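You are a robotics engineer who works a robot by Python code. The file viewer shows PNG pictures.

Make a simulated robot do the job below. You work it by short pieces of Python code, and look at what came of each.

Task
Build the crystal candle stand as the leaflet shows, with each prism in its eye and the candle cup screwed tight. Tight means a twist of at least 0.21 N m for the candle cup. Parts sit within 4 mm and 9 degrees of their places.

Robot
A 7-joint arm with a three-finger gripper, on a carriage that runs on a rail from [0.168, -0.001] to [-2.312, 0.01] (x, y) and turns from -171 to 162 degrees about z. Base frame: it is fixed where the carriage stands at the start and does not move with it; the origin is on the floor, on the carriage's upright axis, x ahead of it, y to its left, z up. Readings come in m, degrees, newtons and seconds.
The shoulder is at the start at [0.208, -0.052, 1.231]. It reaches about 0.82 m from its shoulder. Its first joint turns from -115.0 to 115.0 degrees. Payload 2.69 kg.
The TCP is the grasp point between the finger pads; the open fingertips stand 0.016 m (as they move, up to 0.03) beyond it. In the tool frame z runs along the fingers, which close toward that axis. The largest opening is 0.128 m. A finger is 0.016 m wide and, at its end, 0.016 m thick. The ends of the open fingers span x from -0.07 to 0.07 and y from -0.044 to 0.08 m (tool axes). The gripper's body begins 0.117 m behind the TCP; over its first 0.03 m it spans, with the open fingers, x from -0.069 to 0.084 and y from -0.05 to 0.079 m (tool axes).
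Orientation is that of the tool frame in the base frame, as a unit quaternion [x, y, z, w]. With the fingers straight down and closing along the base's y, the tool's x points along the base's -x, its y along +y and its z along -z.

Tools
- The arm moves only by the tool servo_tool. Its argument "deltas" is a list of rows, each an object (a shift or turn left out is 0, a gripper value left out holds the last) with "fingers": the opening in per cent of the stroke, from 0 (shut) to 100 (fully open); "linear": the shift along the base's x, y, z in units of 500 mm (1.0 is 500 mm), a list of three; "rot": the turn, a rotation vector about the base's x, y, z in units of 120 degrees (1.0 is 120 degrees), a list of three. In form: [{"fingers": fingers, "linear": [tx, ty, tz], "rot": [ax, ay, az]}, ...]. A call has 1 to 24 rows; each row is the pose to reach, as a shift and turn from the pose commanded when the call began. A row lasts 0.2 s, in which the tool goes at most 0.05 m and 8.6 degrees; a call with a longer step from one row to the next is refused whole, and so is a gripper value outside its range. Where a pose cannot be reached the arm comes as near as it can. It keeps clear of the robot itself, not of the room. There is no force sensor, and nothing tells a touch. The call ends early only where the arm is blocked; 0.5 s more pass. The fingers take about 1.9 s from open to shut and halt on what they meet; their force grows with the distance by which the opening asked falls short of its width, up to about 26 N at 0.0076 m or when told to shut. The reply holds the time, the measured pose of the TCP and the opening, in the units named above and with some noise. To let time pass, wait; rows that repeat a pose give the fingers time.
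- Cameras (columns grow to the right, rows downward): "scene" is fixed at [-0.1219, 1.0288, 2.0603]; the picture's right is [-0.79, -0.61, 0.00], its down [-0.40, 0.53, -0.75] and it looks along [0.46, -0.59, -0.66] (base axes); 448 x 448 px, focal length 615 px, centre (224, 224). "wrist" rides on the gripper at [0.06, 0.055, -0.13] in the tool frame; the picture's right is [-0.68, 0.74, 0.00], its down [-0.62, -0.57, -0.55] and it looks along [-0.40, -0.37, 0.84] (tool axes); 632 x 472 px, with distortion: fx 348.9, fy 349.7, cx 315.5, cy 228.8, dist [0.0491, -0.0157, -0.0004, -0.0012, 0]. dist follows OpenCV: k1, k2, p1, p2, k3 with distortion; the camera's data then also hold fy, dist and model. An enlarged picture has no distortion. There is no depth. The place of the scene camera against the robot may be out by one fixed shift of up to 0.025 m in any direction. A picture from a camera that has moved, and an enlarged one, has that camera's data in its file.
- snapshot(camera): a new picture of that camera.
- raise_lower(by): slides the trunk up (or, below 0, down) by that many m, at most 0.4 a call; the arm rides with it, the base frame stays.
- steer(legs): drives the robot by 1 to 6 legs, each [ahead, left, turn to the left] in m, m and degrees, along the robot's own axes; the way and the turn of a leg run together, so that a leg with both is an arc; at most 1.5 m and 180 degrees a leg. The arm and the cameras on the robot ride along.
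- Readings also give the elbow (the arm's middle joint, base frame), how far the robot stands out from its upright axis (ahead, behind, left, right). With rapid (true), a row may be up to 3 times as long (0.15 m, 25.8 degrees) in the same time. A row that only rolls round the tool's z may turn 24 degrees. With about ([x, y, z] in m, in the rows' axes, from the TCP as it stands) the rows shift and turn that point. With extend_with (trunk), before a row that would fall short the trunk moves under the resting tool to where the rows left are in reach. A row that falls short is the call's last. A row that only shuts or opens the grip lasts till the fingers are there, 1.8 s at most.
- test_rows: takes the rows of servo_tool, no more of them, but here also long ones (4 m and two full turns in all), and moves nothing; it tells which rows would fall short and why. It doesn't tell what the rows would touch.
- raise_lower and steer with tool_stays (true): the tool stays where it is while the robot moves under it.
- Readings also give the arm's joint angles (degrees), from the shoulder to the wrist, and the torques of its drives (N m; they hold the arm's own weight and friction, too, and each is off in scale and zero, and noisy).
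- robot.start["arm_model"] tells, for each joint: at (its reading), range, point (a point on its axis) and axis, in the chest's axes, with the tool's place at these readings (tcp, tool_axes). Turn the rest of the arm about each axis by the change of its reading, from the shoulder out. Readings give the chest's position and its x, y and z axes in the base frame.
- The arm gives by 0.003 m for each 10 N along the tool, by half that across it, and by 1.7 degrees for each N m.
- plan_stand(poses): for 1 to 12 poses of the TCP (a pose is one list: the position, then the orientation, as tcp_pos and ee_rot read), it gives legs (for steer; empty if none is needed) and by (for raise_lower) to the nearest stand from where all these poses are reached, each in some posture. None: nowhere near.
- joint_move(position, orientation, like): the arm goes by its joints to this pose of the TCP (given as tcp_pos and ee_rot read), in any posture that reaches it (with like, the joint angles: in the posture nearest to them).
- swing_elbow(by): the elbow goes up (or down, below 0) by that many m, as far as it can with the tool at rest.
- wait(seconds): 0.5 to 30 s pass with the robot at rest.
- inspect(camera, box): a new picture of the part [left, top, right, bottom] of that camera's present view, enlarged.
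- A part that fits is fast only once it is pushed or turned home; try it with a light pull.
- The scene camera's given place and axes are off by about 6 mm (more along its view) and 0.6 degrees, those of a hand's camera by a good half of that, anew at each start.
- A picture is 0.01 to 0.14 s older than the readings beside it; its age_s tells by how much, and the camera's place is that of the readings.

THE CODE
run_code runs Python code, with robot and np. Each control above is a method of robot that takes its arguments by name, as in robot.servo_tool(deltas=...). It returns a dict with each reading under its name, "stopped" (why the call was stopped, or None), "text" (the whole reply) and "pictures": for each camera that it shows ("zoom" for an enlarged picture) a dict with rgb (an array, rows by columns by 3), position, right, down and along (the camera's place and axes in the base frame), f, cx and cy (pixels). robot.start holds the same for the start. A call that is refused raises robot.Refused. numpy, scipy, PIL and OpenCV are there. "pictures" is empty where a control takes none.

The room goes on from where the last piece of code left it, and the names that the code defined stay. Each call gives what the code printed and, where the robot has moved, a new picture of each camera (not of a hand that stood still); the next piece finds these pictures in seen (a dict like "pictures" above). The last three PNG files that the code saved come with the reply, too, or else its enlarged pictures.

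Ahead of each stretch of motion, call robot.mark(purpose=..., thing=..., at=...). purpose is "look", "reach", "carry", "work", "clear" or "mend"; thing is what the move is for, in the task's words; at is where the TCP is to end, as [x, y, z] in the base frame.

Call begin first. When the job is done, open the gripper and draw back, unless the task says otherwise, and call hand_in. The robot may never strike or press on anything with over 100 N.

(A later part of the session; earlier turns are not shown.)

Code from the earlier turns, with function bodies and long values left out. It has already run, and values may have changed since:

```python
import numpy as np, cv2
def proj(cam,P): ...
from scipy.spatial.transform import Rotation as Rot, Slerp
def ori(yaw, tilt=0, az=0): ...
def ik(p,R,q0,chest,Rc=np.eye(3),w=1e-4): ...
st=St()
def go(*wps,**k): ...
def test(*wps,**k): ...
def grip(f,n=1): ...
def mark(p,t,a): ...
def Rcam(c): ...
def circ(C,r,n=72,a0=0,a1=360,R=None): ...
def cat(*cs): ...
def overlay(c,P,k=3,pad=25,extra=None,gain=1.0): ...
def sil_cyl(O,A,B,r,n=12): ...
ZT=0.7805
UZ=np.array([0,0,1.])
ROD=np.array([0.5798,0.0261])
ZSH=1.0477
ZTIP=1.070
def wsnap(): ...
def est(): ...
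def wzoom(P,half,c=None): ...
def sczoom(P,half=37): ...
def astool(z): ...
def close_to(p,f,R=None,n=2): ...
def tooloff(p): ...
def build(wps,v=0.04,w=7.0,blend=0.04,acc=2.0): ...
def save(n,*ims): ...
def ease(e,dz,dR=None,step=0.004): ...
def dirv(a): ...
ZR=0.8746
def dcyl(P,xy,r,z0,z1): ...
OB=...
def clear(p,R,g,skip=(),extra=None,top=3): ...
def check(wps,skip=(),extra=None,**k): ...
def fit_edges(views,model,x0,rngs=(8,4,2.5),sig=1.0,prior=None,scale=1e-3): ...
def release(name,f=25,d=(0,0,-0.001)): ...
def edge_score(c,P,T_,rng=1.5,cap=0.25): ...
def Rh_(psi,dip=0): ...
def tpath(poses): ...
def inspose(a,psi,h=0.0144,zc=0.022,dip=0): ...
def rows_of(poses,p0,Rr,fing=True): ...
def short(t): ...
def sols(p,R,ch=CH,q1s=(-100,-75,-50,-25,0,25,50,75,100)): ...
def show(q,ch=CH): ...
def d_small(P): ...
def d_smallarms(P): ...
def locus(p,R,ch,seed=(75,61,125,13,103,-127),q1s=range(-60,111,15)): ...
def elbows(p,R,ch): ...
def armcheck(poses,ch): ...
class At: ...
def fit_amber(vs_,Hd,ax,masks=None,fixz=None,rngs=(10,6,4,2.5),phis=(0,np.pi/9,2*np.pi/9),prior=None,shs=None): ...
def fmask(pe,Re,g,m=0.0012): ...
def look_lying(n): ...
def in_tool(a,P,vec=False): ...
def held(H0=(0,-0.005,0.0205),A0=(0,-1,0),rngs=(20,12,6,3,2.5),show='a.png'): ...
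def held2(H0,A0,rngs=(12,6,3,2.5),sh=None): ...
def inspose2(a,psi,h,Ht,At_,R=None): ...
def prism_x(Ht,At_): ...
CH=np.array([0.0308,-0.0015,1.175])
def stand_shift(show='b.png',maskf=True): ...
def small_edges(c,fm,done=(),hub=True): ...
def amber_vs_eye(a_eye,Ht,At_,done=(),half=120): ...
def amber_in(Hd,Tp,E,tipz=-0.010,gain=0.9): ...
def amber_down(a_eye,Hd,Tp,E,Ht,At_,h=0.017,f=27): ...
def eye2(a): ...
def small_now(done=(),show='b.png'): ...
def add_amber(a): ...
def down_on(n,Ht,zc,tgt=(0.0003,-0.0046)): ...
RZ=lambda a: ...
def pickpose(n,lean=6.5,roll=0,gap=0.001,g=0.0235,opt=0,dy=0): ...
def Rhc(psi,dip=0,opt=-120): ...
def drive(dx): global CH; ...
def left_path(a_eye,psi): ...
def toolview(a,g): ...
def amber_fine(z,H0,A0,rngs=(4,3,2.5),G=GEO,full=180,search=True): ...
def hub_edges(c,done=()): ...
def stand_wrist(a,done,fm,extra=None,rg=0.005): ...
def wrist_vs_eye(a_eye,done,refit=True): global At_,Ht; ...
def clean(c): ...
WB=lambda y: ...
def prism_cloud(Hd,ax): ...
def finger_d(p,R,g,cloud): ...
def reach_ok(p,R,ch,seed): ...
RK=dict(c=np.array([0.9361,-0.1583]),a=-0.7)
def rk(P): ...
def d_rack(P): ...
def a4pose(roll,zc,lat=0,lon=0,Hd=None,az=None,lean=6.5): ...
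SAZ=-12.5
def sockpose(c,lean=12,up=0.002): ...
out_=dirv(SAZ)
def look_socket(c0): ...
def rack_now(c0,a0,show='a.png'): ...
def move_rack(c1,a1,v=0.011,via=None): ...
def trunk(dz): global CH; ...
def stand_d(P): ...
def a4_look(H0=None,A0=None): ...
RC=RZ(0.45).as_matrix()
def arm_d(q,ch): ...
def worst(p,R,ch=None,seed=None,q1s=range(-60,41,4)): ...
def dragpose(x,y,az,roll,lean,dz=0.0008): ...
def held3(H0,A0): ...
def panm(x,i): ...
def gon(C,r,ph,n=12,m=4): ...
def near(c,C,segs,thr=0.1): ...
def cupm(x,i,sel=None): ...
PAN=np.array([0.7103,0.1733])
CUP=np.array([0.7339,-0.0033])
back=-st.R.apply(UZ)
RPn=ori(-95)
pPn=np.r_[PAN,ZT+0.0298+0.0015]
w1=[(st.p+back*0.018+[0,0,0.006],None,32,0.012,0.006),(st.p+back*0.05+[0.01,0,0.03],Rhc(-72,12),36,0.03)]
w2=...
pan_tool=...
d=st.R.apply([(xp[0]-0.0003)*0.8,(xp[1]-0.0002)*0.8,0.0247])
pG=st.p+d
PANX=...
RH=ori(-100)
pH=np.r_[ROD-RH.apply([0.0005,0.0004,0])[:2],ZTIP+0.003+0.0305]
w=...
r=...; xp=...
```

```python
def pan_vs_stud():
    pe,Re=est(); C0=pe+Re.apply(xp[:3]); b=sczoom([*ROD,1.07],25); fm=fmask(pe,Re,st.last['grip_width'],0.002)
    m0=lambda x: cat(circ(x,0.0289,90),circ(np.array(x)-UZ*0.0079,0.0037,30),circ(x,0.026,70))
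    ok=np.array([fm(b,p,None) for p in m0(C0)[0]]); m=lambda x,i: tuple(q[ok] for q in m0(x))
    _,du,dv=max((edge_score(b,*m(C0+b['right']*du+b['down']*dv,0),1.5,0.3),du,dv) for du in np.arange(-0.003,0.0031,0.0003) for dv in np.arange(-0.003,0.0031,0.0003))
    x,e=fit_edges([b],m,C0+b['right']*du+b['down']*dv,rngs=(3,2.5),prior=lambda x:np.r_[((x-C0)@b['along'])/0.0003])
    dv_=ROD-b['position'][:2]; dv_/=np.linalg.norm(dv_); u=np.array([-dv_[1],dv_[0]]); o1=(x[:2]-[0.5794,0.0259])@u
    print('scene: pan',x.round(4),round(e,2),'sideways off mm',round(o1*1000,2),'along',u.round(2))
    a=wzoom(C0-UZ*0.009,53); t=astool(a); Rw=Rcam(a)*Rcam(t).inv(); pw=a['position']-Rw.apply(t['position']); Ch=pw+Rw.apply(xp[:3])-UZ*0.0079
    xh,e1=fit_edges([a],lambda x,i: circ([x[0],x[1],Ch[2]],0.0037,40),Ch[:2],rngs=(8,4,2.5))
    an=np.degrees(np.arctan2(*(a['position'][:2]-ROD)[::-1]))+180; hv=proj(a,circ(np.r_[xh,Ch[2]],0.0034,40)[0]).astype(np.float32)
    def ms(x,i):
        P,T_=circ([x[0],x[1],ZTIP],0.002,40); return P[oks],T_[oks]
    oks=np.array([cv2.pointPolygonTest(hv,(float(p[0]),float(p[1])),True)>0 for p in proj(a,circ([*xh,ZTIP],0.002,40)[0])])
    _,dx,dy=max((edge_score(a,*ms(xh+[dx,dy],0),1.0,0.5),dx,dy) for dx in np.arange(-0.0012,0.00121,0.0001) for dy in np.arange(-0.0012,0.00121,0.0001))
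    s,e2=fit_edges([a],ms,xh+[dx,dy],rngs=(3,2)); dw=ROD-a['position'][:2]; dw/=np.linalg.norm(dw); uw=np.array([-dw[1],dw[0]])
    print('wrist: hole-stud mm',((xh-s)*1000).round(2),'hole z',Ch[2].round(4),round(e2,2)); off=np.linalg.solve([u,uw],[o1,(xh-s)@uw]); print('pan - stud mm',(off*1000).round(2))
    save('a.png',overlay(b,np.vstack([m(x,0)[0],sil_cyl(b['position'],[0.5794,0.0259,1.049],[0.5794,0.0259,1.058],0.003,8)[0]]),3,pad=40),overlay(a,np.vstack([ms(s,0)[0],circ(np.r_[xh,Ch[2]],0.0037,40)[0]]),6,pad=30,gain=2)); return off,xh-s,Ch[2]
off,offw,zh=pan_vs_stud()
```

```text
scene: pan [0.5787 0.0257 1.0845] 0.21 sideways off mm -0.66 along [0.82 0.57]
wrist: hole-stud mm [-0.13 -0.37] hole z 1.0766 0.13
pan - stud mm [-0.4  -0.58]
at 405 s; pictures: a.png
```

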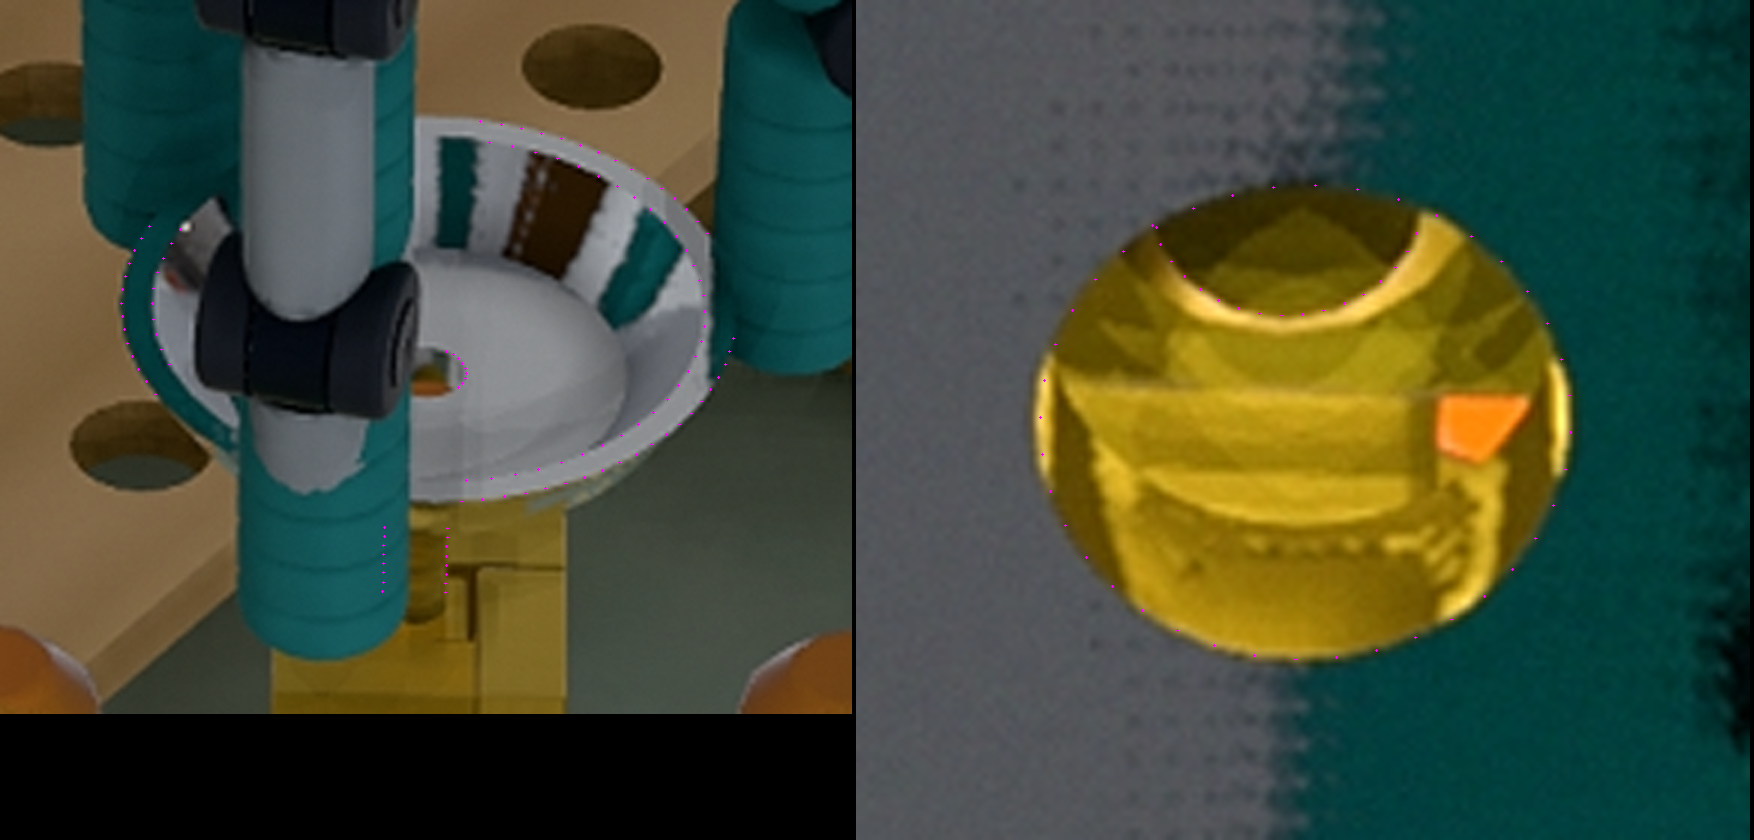

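```python
ease(np.array([-0.00025,-0.0004]),0.008,step=0.002)
xq=pan_tool(xp[:3],tilt=True)
pe,Re=est(); a=wzoom(pe+Re.apply(xp[:3]+[0,0,0.009]),53); print(pe); save('b.png',np.clip(a['rgb']*2.0,0,255).astype(np.uint8))
```

```text
t 406.6 tcp [0.5804 0.0264 1.0966] err mm [0.8 0.3 1.1] rot err [-0.05  0.41  0.18] grip 0.0563 stopped None
   q [-65.3, 87.3, 12.3, 104.2, -21.2, 75.2, 57.3] tau [-0.25, 0.68, -9.24, -5.31, 0.05, -0.05, -0.03] chest [0.1594, -0.0002, 1.1752]
pan rim centre in tool [ 0.71  0.51 18.17] expected [ 0.61  0.48 18.32] tilt [-0.39  0.06] 0.13
[0.5802 0.0265 1.0956]
at 407 s; pictures: scene, wrist, a.png, b.png
```

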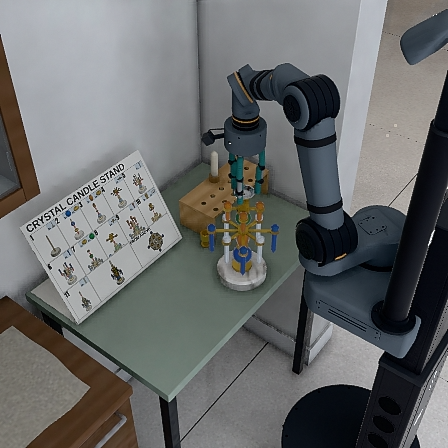

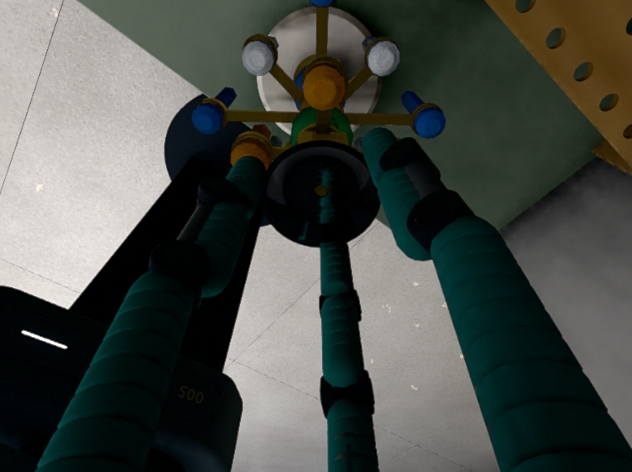

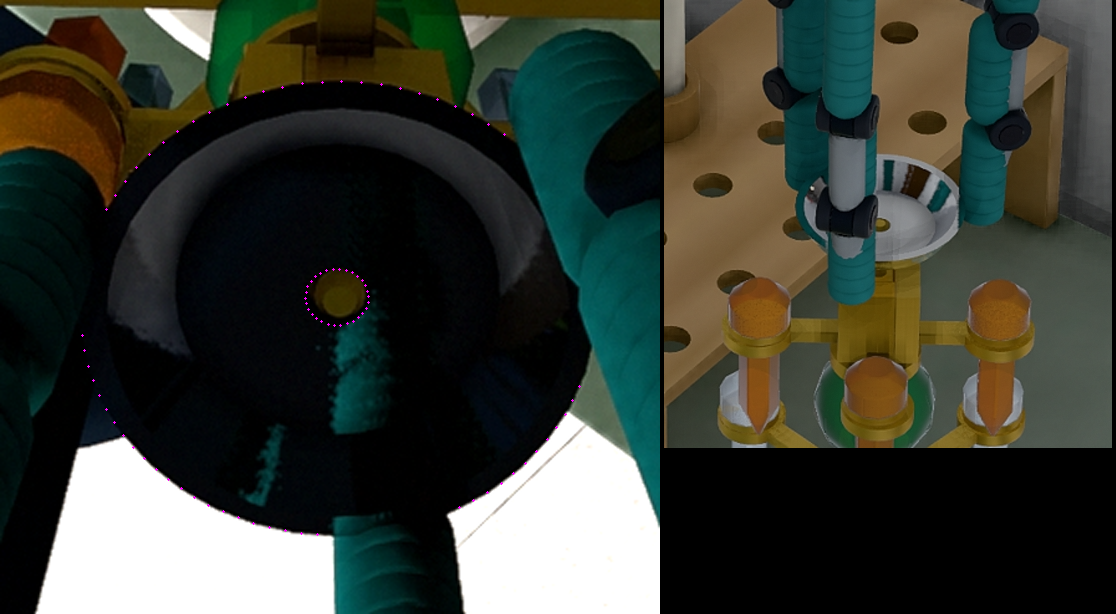

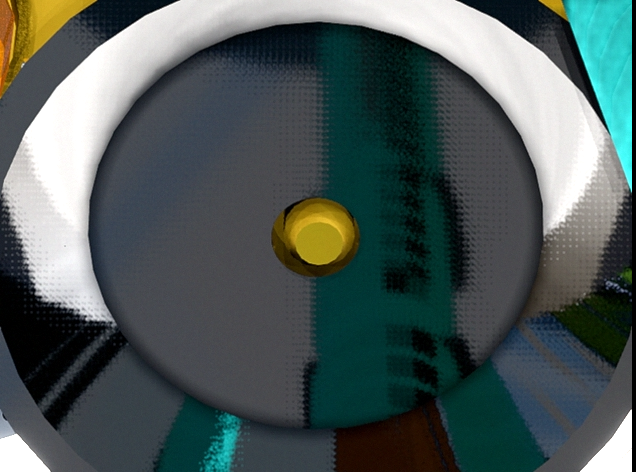

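```python
dz=0.0174
go((st.p+[0,-0.0002,-dz+0.004],None,None,0.007),(st.p+[0,-0.0002,-dz],None,None,0.003),blend=0.002,acc=0.8)
xq=pan_tool(xp[:3],tilt=True); print(est()[0])
release('pan',53,(0,0,0))
pe,Re=est(); xq=pan_tool(xp[:3],tilt=True); print('rim',pe+Re.apply(xq[:3]))
save('b.png',cv2.resize(sczoom([*ROD,1.045],30)['rgb'],None,fx=2,fy=2,interpolation=cv2.INTER_CUBIC))
```

```text
t 407.8 tcp [0.5791 0.0251 1.0794] err mm [-0.5 -0.8  1.3] rot err [0.12 0.4  0.18] grip 0.0563 stopped None
   q [-66.1, 88.2, 13.8, 106.3, -19.7, 70.8, 58.6] tau [-0.22, 0.28, -7.95, -4.44, -0.03, -0.15, 0.06] chest [0.1592, -0.0001, 1.1753]
pan rim centre in tool [ 0.65  0.46 18.31] expected [ 0.61  0.48 18.32] tilt [-0.41  0.11] 0.18
[0.5796 0.0255 1.0792]
t 408.7 tcp [0.579  0.026  1.0783] err mm [-0.6  0.1  0.2] rot err [0.12 0.4  0.18] grip 0.0682 stopped None
   q [-66.1, 88.3, 13.9, 106.4, -19.6, 70.6, 58.7] tau [-0.29, 0.36, -9.69, -5.13, -0.02, -0.06, -0.05] chest [0.1593, -0.0001, 1.1752]
pan rim centre in tool [ 0.65  0.62 17.17] expected [ 0.61  0.48 18.32] tilt [-0.08  0.22] 0.16
rim [0.5799 0.0262 1.0606]
at 409 s; pictures: scene, wrist, a.png, b.png
```

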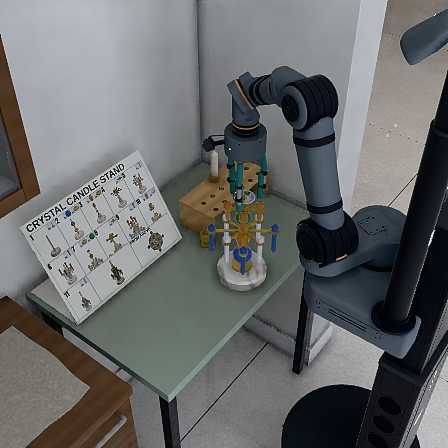

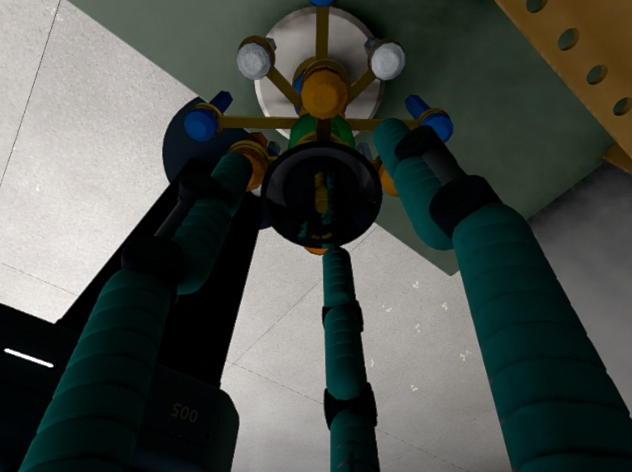

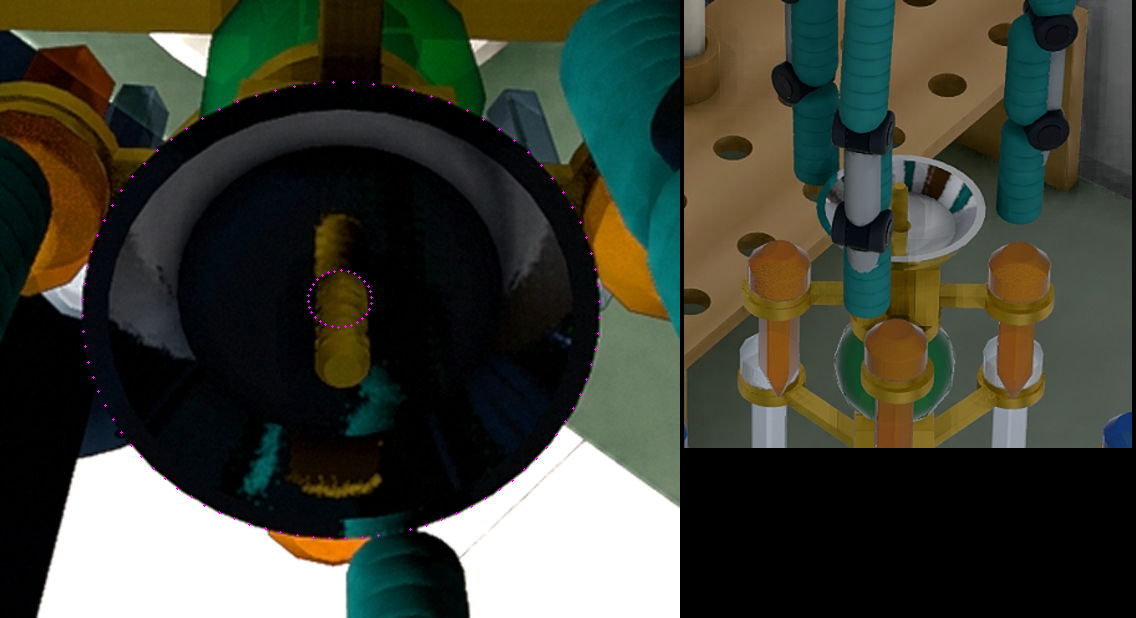

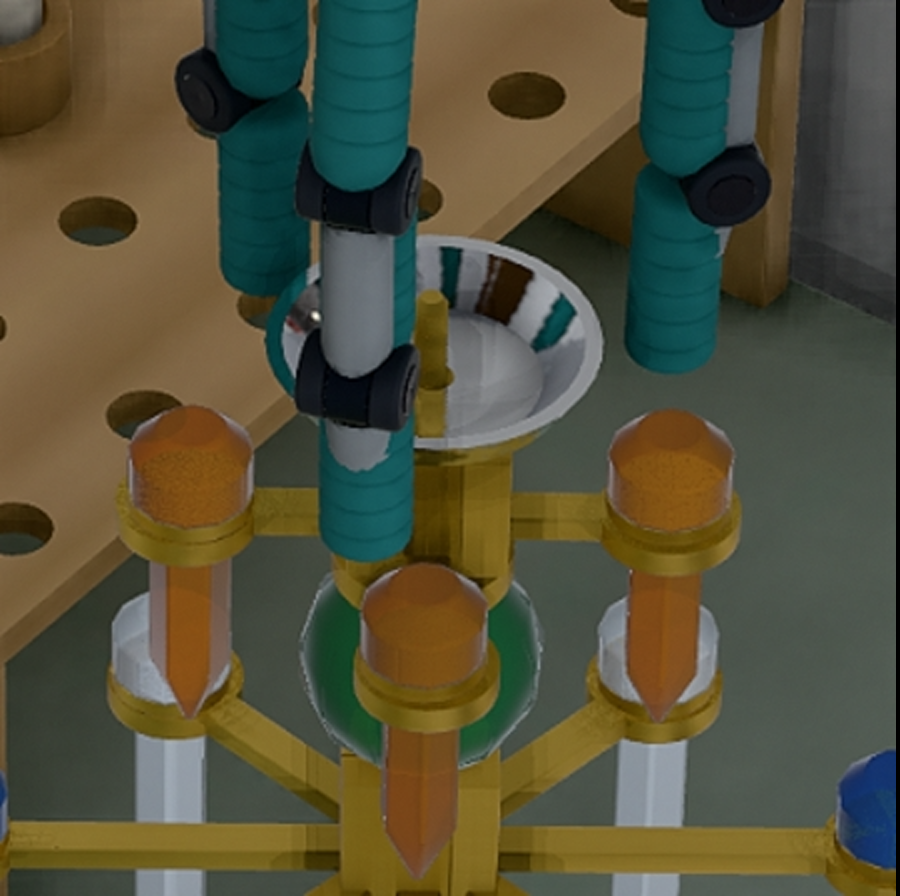

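```python
OB['pan']=lambda P: dcyl(P,ROD,0.029,ZSH,1.060)
LS=10
def sockpose(c,lean=LS,up=0.002,yaw=-42.5):
    R=ori(yaw,lean,SAZ); return np.r_[c+dirv(SAZ)[:2]*0.00025,ZR+0.0100+up]-R.apply(UZ)*0.0263,R
rack_now(RK['c'],RK['a'],'b.png')
pS,RS=sockpose(RK['c'])
w1=[(st.p+[0,0,0.042],ori(-94),None,0.02)]
w2=[(np.array([0.68,-0.07,1.10]),ori(-65,4,SAZ),45,None,0.05),(pS-out_*0.042+[0,0,0.075],RS,41,None,0.03),(pS-out_*0.008+[0,0,0.036],RS,40,0.03,0.008),(pS+[0,0,0.022],RS,40,0.015)]
check(w1+w2+[(pS,RS,35)]); r=test(*(w1+w2+[(pS,RS),(sockpose(np.array([0.922,-0.158]))[0],RS)]))
if 'every row' in r['text']:
    mark('clear','pan',w1[0][0]); go(*w1,acc=1.0)
    mark('reach','rack (to put it back)',pS); r=go(*w2,acc=1.5); print(r['elbow'])
    rel=look_socket(RK['c']); print('socket - tcp',rel*1000,'wanted',(RK['c']-pS[:2])*1000)
```

```text
socket [ 0.8309 -0.1712] turn 0.0 from the start mm [-107.4  -13.4] 0.08
clearance [(2.1, 'rack', 0, [0.827, -0.17, 0.913]), (5.3, 'pan', 0, [0.58, 0.026, 1.083]), (5.8, 'socket', 0, [0.827, -0.17, 0.913]), (9.4, 'candle', 0, [0.827, -0.17, 0.922])]
every row is in reach
t 410.0 tcp [0.579  0.0273 1.1193] err mm [-0.6  1.4 -0.8] rot err [-0.08  0.08  0.03] grip 0.0682 stopped None
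   q [-63.0, 85.0, 9.4, 102.2, -23.2, 80.9, 49.3] tau [0.62, 0.09, -8.63, -5.92, -0.08, 0.06, -0.07] chest [0.1591, 0.0, 1.1752]
t 413.1 tcp [ 0.827  -0.1705  0.9349] err mm [ 0.3 -0.2  0.4] rot err [-0.02  0.39  0.13] grip 0.0505 stopped None
   q [-29.4, 59.2, 60.0, 58.3, -13.2, 61.6, -5.4] tau [-0.48, 0.77, -17.21, -5.61, 0.19, -0.29, -0.09] chest [0.1592, -0.0012, 1.1776]
[0.5867, -0.0514, 1.2898]
socket [ 0.8331 -0.1713  0.0168] 0.3483709509688566 cam tcp [ 0.8274 -0.1703  0.9335] est [ 0.8272 -0.1704  0.9342] cmd [ 0.8267 -0.1703  0.9345]
socket - tcp [ 5.6697 -0.9834] wanted [ 4.2146 -0.9344]
at 413 s; pictures: scene, wrist, b.png, a.png
```

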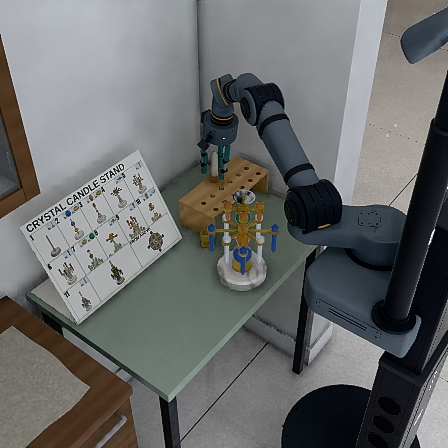

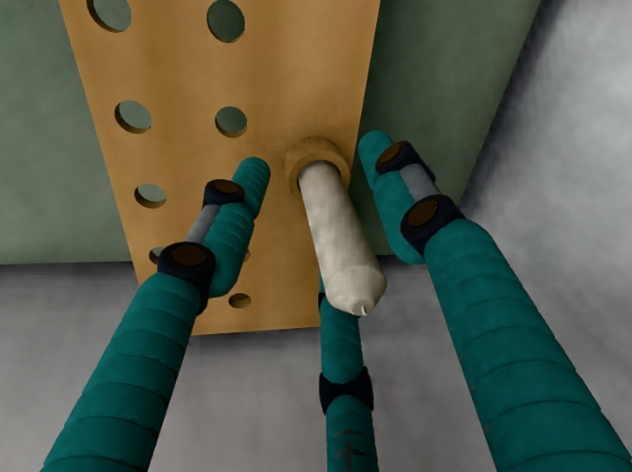

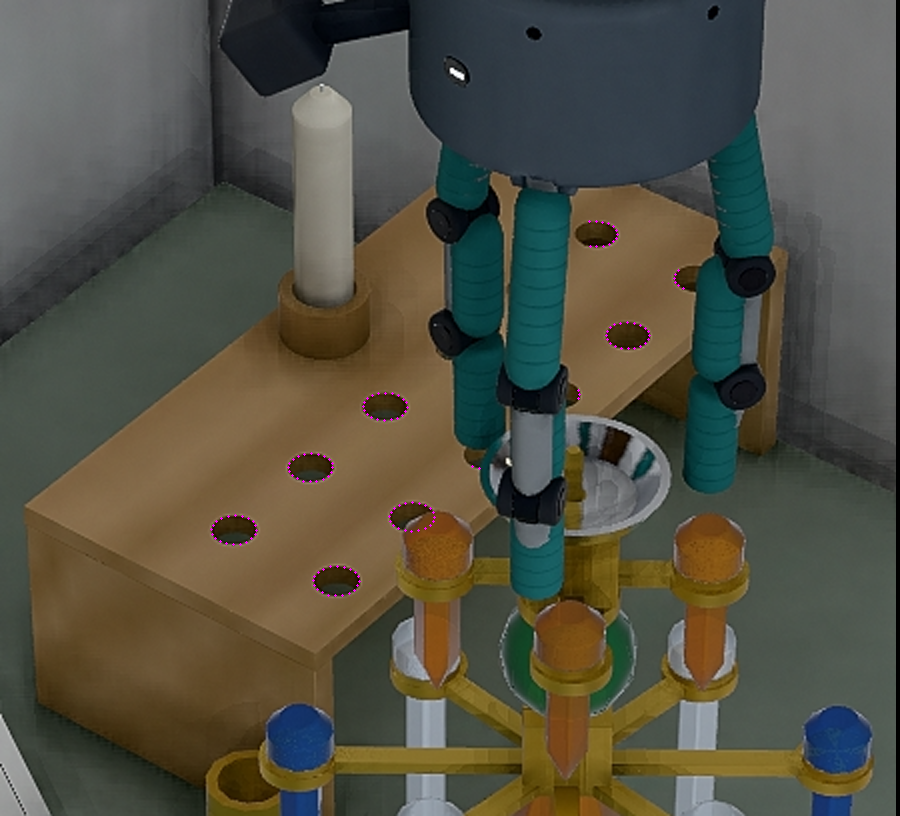

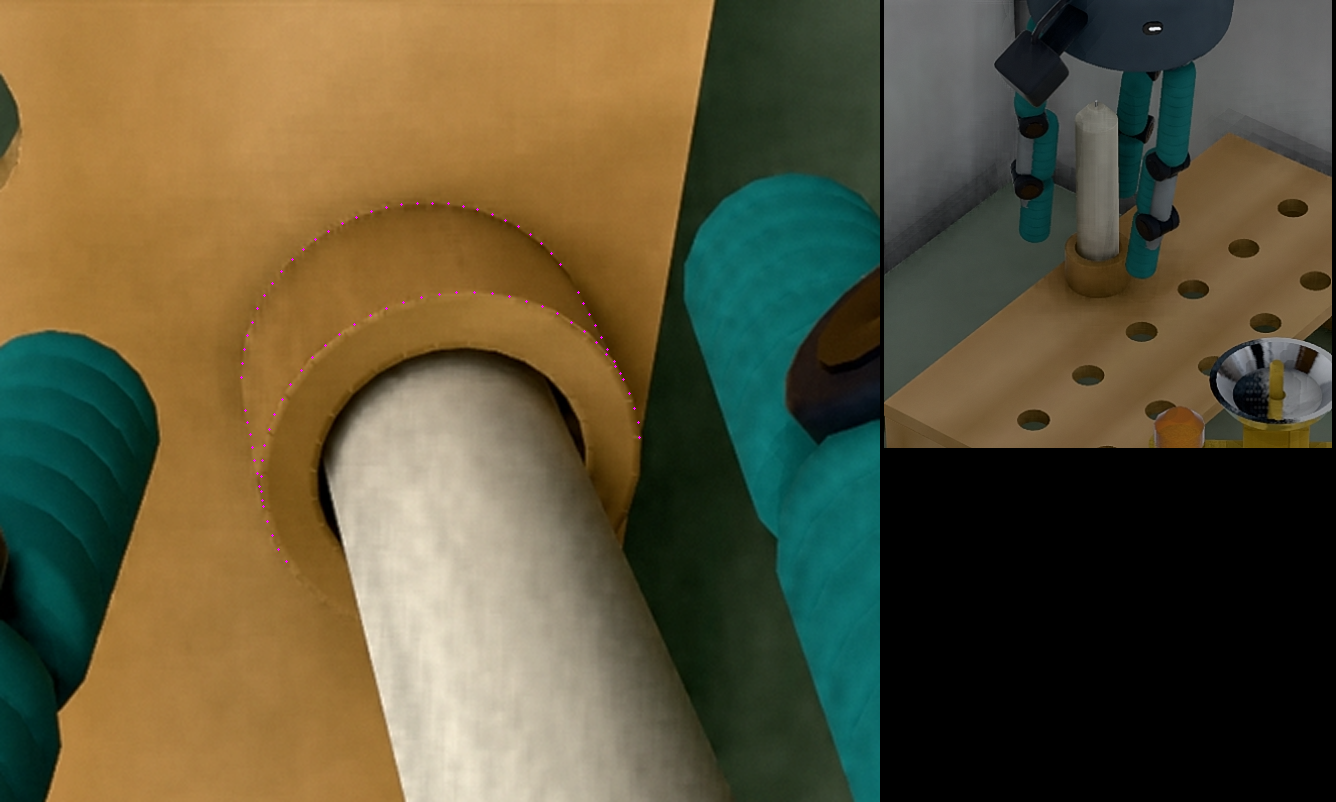

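```python
import inspect as _i
print(look_socket(RK['c']))
save('b.png',robot.snapshot(camera='scene')['pictures']['scene']['rgb'],wsnap()['rgb'])
print(st.last['joint angles'], st.last['chest position'])
print(sockpose(RK['c'])[0], LS, SAZ)
check([(pS,RS,34,0.012)],skip=('socket',))
```

```text
socket [ 0.8331 -0.1714  0.0169] 0.34179774110470973 cam tcp [ 0.8274 -0.1703  0.9335] est [ 0.8272 -0.1704  0.9342] cmd [ 0.8267 -0.1703  0.9345]
[ 0.0057 -0.001 ]
[-29.4, 59.2, 60.0, 58.3, -13.2, 61.6, -5.4] [0.1592, -0.0012, 1.1776]
[ 0.8267 -0.1703  0.9125] 10 -12.5
clearance [(2.2, 'rack', 0, [0.827, -0.17, 0.913]), (7.5, 'candle', 0, [0.827, -0.17, 0.913])]
at 413 s; pictures: a.png, b.png
```

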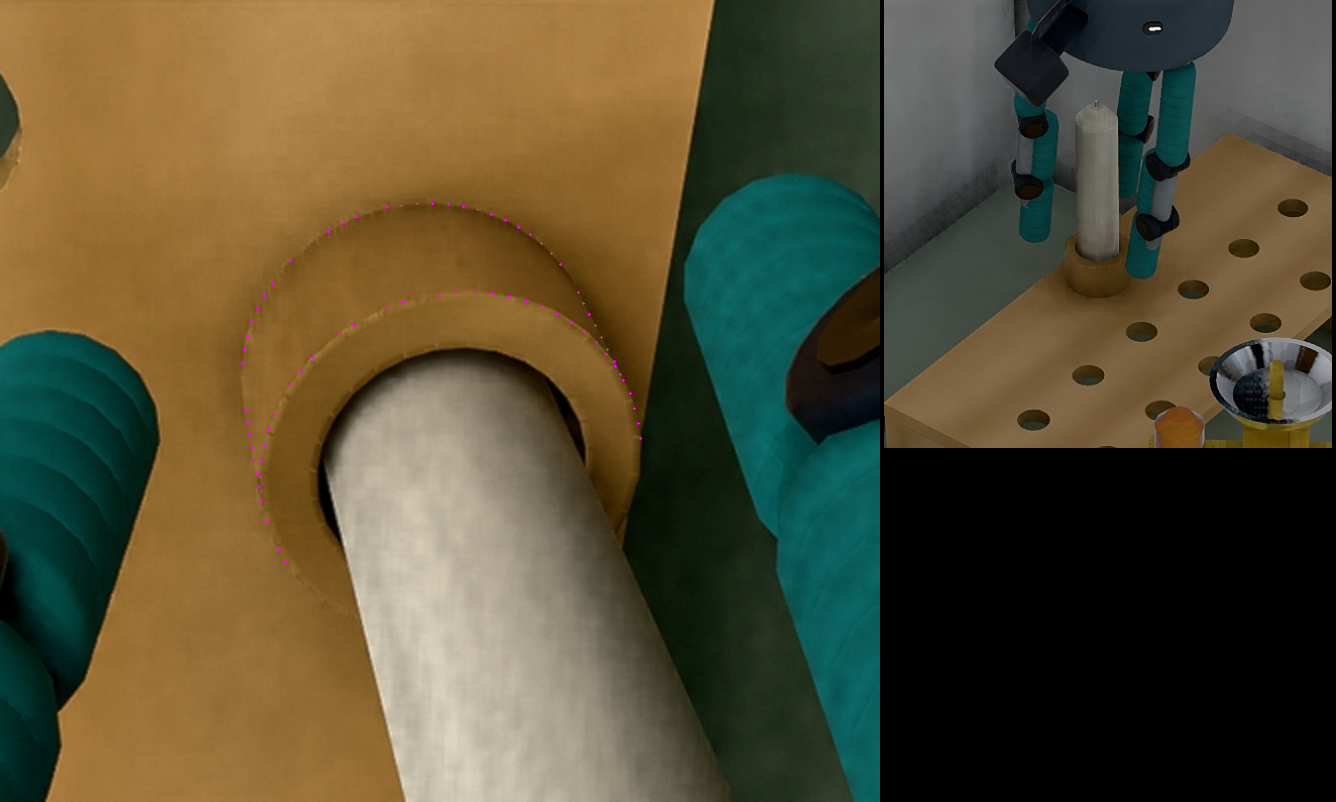

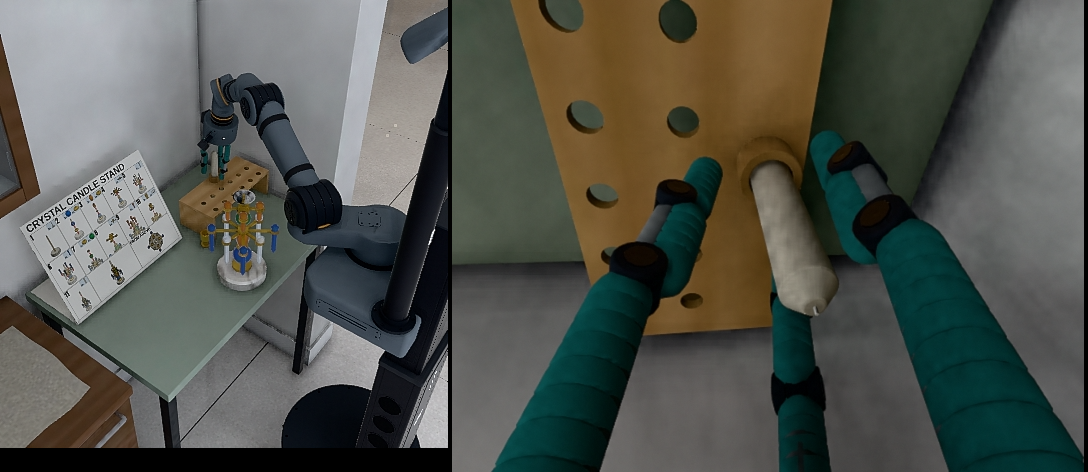

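```python
pG=pS+[0.0005,-0.0001,0]
for c in [(0.87,-0.171),(0.90,-0.164),(0.92,-0.158),(0.93,-0.158),(0.9383,-0.158)]:
    p=pG+np.r_[np.array(c)-RK['c'],0]
    print(c, short(tpath([(pG,RS),(p,RS)])))
    q,e1,e2=ik(p,RS,st.last['joint angles'],np.array(st.last['chest position']),RC); print(q.round(1),round(e1*1000,1),round(e2,1),arm_d(q,CH), worst(p,RS))
```

```text
(0.87, -0.171) every row is in reach
[-21.6  47.7  67.1  48.5 -14.6  64.1  -1.9] 0.0 0.0 121 [(-32, 15, 71), (-28, 35, 106), (-24, 44, 118), (-20, 51, 126), (-16, 56, 131), (-12, 60, 127), (-8, 63, 125), (-4, 66, 123), (0, 68, 122), (4, 70, 123), (8, 71, 125), (12, 71, 127), (16, 72, 131), (20, 71, 136), (24, 70, 142), (28, 69, 148), (32, 67, 153), (36, 65, 153), (40, 62, 153)]
(0.9, -0.164) every row is in reach
[-13.4  35.5  70.9  39.9 -17.4  69.7   0.8] 0.0 0.0 110 [(-20, 19, 81), (-16, 35, 104), (-12, 42, 114), (-8, 47, 121), (-4, 50, 123), (0, 53, 122), (4, 55, 123), (8, 56, 125), (12, 57, 127), (16, 57, 131), (20, 56, 136), (24, 55, 142), (28, 53, 148), (32, 50, 154), (36, 47, 154), (40, 42, 154)]
(0.92, -0.158) every row is in reach
[ -5.6  24.3  74.4  32.2 -19.8  74.8   2.9] 0.0 0.0 102 [(-8, 27, 96), (-4, 34, 108), (0, 39, 115), (4, 42, 121), (8, 43, 125), (12, 44, 127), (16, 44, 131), (20, 43, 136), (24, 40, 141), (28, 37, 142), (32, 32, 141), (36, 20, 121)]
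(0.93, -0.158) every row is in reach
[  1.1  15.3  77.1  26.  -21.7  79.    3.9] 0.0 0.0 100 [(0, 24, 98), (4, 30, 108), (8, 32, 115), (12, 33, 120), (16, 33, 125), (20, 31, 127), (24, 27, 128), (28, 15, 109)]
(0.9383, -0.158) every row is in reach
[ 12.4   0.4  81.8  15.8 -24.9  85.7   5.2] 0.6 0.2 100 [(12, 15, 100)]
at 413 s; pictures: scene, wrist
```

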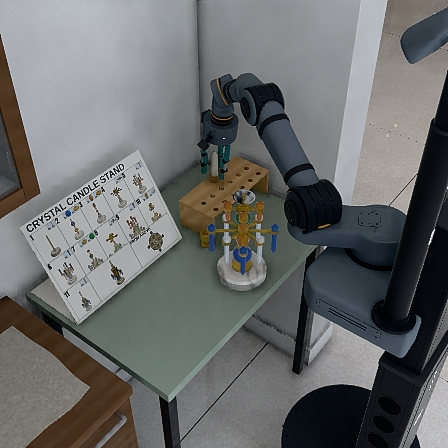

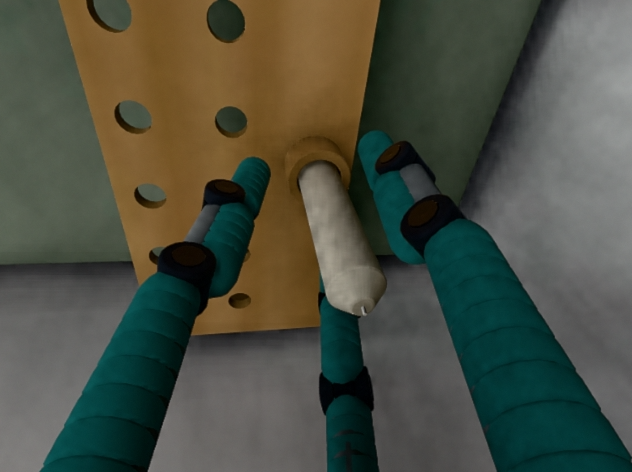

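```python
r=go((pG,RS,34,0.012),acc=1.5)
r=close_to(pG,22.5)
print(st.last['grip_width'])
x=rack_now(RK['c'].copy(),RK['a'])
save('b.png',wsnap()['rgb'])
```

```text
t 414.8 tcp [ 0.8279 -0.1692  0.9125] err mm [ 0.7  1.2 -0. ] rot err [-0.47  0.19  0.2 ] grip 0.0435 stopped None
   q [-30.2, 59.9, 62.6, 58.3, -12.2, 58.0, -4.3] tau [-0.18, 0.21, -17.16, -5.65, 0.05, -0.24, -0.01] chest [0.1592, -0.0011, 1.1776]
t 415.9 tcp [ 0.8278 -0.169   0.9127] err mm [0.6 1.4 0.2] rot err [-0.28  0.37  0.25] grip 0.033 stopped None
   q [-30.2, 59.8, 62.6, 58.3, -12.4, 58.1, -4.3] tau [0.26, -0.18, -16.38, -5.48, -0.01, 0.03, 0.07] chest [0.1593, -0.0012, 1.1776]
0.033
socket [ 0.8302 -0.1698] turn 0.13 from the start mm [-108.1  -12. ] 0.08
at 416 s; pictures: scene, wrist, a.png, b.png
```

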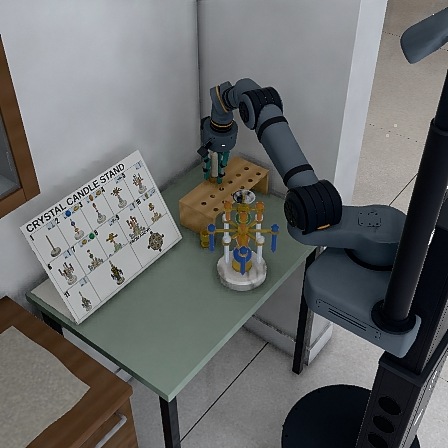

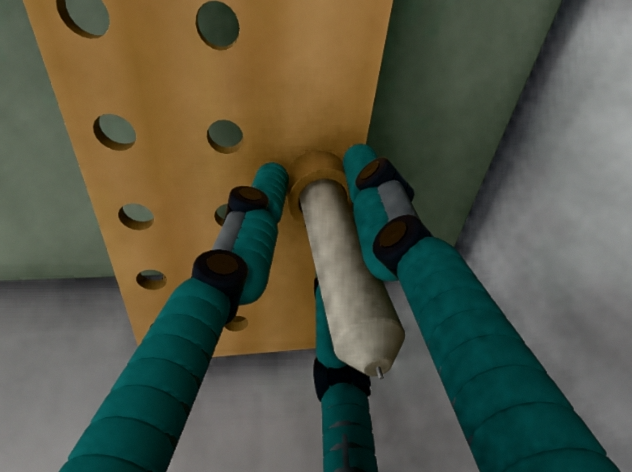

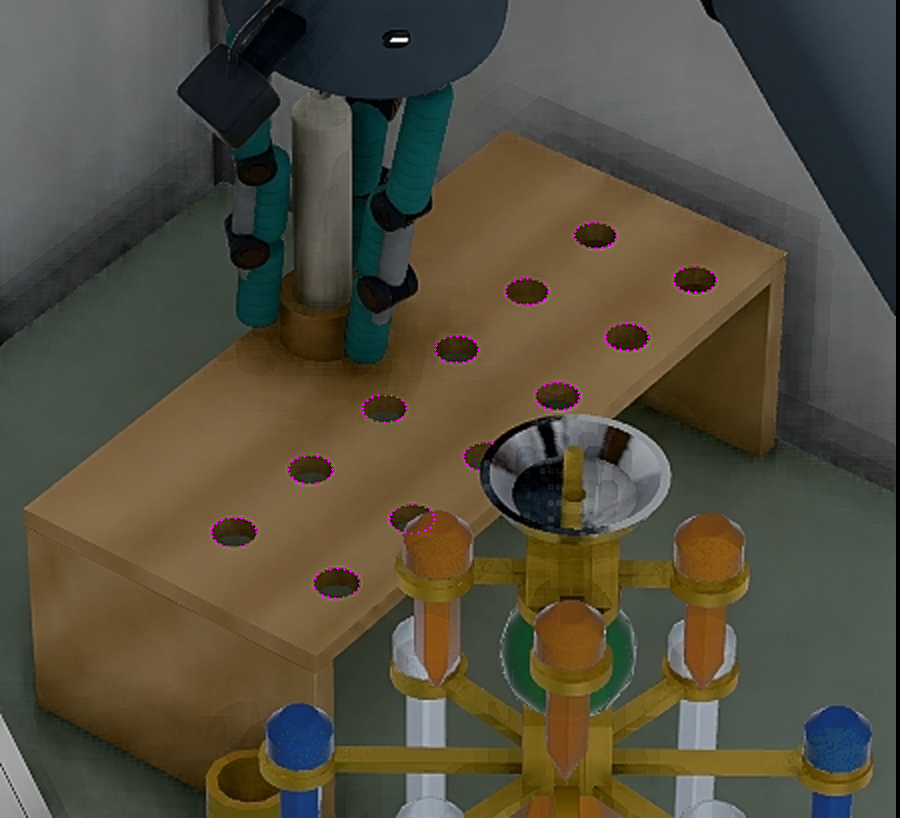

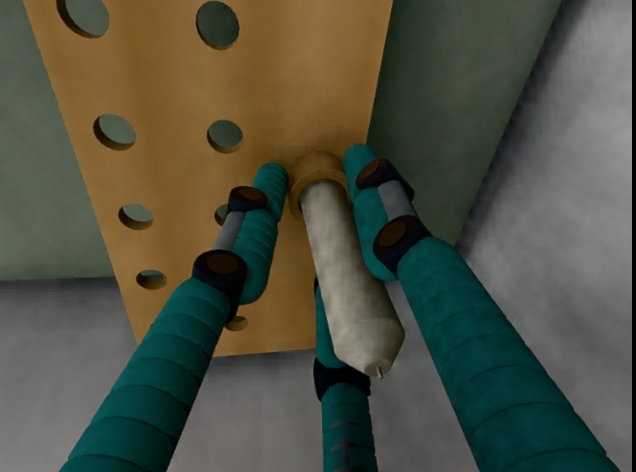

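```python
c0=RK['c'].copy(); c1=np.array([0.911,-0.158])
pm=st.p+np.r_[np.array([0.872,-0.1705])-c0,0]; p1=st.p+np.r_[c1-c0,0]
mark('work','rack',p1)
r=go((pm,RS,None,0.011,0.012),(p1,RS,None,0.011),acc=1.5)
x=rack_now(c1,0)
```

```text
t 418.2 tcp [ 0.9068 -0.1585  0.9141] err mm [-1.2  0.   1.6] rot err [-0.4   0.66  0.09] grip 0.033 stopped None
   q [-8.3, 28.0, 72.8, 35.5, -19.7, 73.3, 2.3] tau [-1.35, 0.15, -17.4, -5.62, 0.48, -0.65, -0.02] chest [0.1587, -0.0013, 1.1776]
socket [ 0.9088 -0.1588] turn 0.07 from the start mm [-29.5  -1. ] 0.08
at 418 s; pictures: scene, wrist, a.png
```

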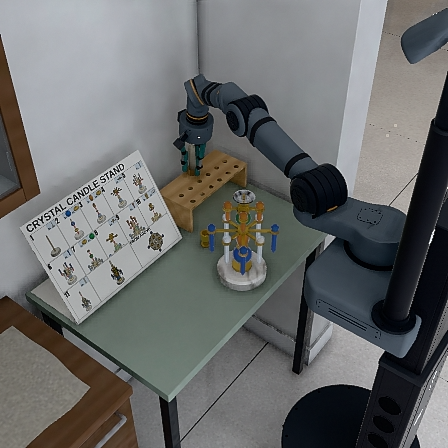

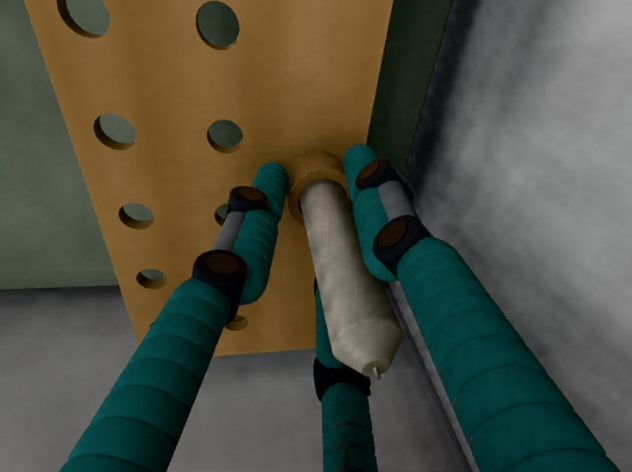

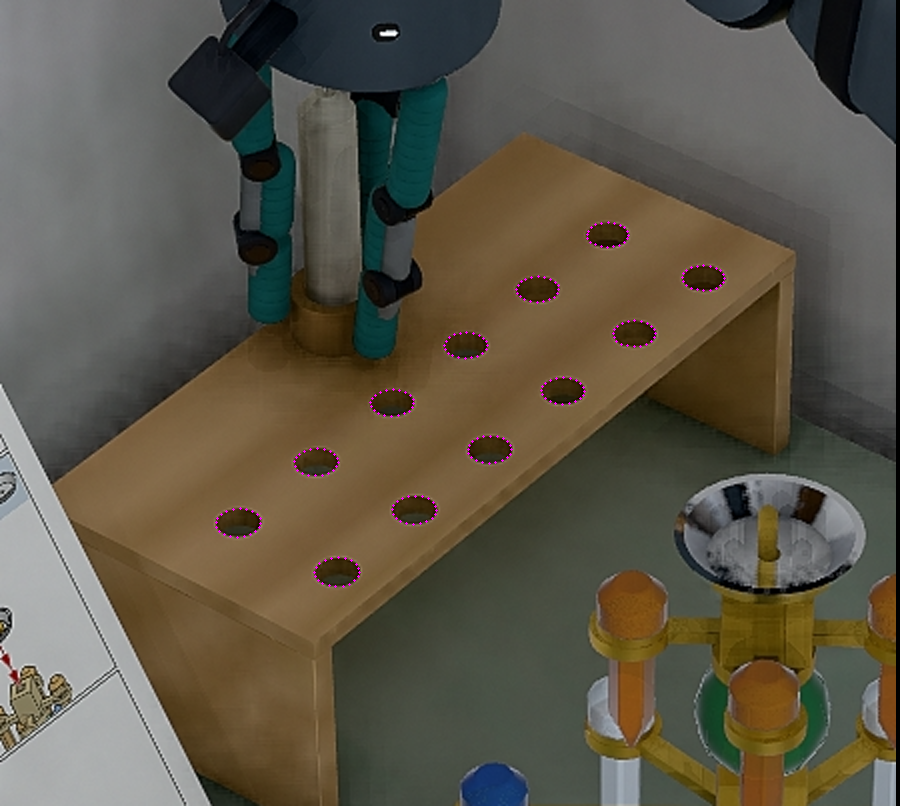

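```python
s=robot.snapshot(camera='scene'); print([k for k in s.keys()]); print(s['text'][:600])
z1=robot.inspect(camera='scene',box=[125,215,185,275])['pictures']['zoom']['rgb']
z2=robot.inspect(camera='scene',box=[65,255,135,325])['pictures']['zoom']['rgb']
z3=robot.inspect(camera='scene',box=[120,180,180,240])['pictures']['zoom']['rgb']
save('a.png',z3,z1,z2)
b=sczoom([*CUP,0.81],20); save('b.png',cv2.resize(b['rgb'],None,fx=2,fy=2))
for yaw in range(-120,61,10):
    R=ori(yaw); p=np.r_[CUP,0.8356]
    print(yaw,clear(p,R,0.045,skip=('cup',),top=3))
```

```text
['stopped', 'text', 'taken', 'pictures']
taken
-120 [(14.8, 'bigarms', 2), (25.1, 'rack', 1), (25.1, 'table', 0)]
-110 [(14.9, 'bigarms', 2), (23.3, 'rack', 1), (25.1, 'table', 0)]
-100 [(14.7, 'bigarms', 2), (24.0, 'rack', 1), (25.1, 'table', 0)]
-90 [(14.8, 'bigarms', 2), (23.3, 'rack', 1), (25.1, 'table', 0)]
-80 [(14.9, 'bigarms', 2), (25.1, 'rack', 1), (25.1, 'table', 0)]
-70 [(14.7, 'bigarms', 2), (25.1, 'table', 0), (28.9, 'rack', 1)]
-60 [(14.8, 'bigarms', 2), (25.1, 'table', 0), (34.1, 'E315', 2)]
-50 [(14.0, 'bigarms', 1), (25.1, 'table', 0), (34.4, 'E315', 2)]
-40 [(13.4, 'bigarms', 1), (25.1, 'table', 0), (34.0, 'E315', 2)]
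-30 [(14.2, 'bigarms', 1), (25.1, 'table', 0), (31.2, 'E0', 4)]
-20 [(14.9, 'bigarms', 2), (18.3, 'E0', 4), (25.1, 'table', 0)]
-10 [(9.0, 'E0', 4), (11.8, 'bigarms', 4), (25.1, 'table', 0)]
0 [(5.7, 'E0', 4), (10.1, 'bigarms', 4), (21.7, 'E315', 4)]
10 [(8.8, 'E315', 4), (9.7, 'E0', 4), (10.1, 'bigarms', 4)]
20 [(-2.0, 'E315', 4), (10.1, 'bigarms', 4), (15.1, 'am36', 4)]
30 [(-6.0, 'E315', 4), (10.1, 'bigarms', 4), (20.0, 'am36', 4)]
40 [(-3.4, 'E315', 4), (10.1, 'bigarms', 4), (15.4, 'am306', 4)]
50 [(6.9, 'E315', 4), (7.2, 'E270', 4), (10.1, 'bigarms', 4)]
60 [(0.9, 'E270', 4), (10.1, 'bigarms', 4), (19.4, 'E315', 4)]
at 418 s; pictures: a.png, b.png
```

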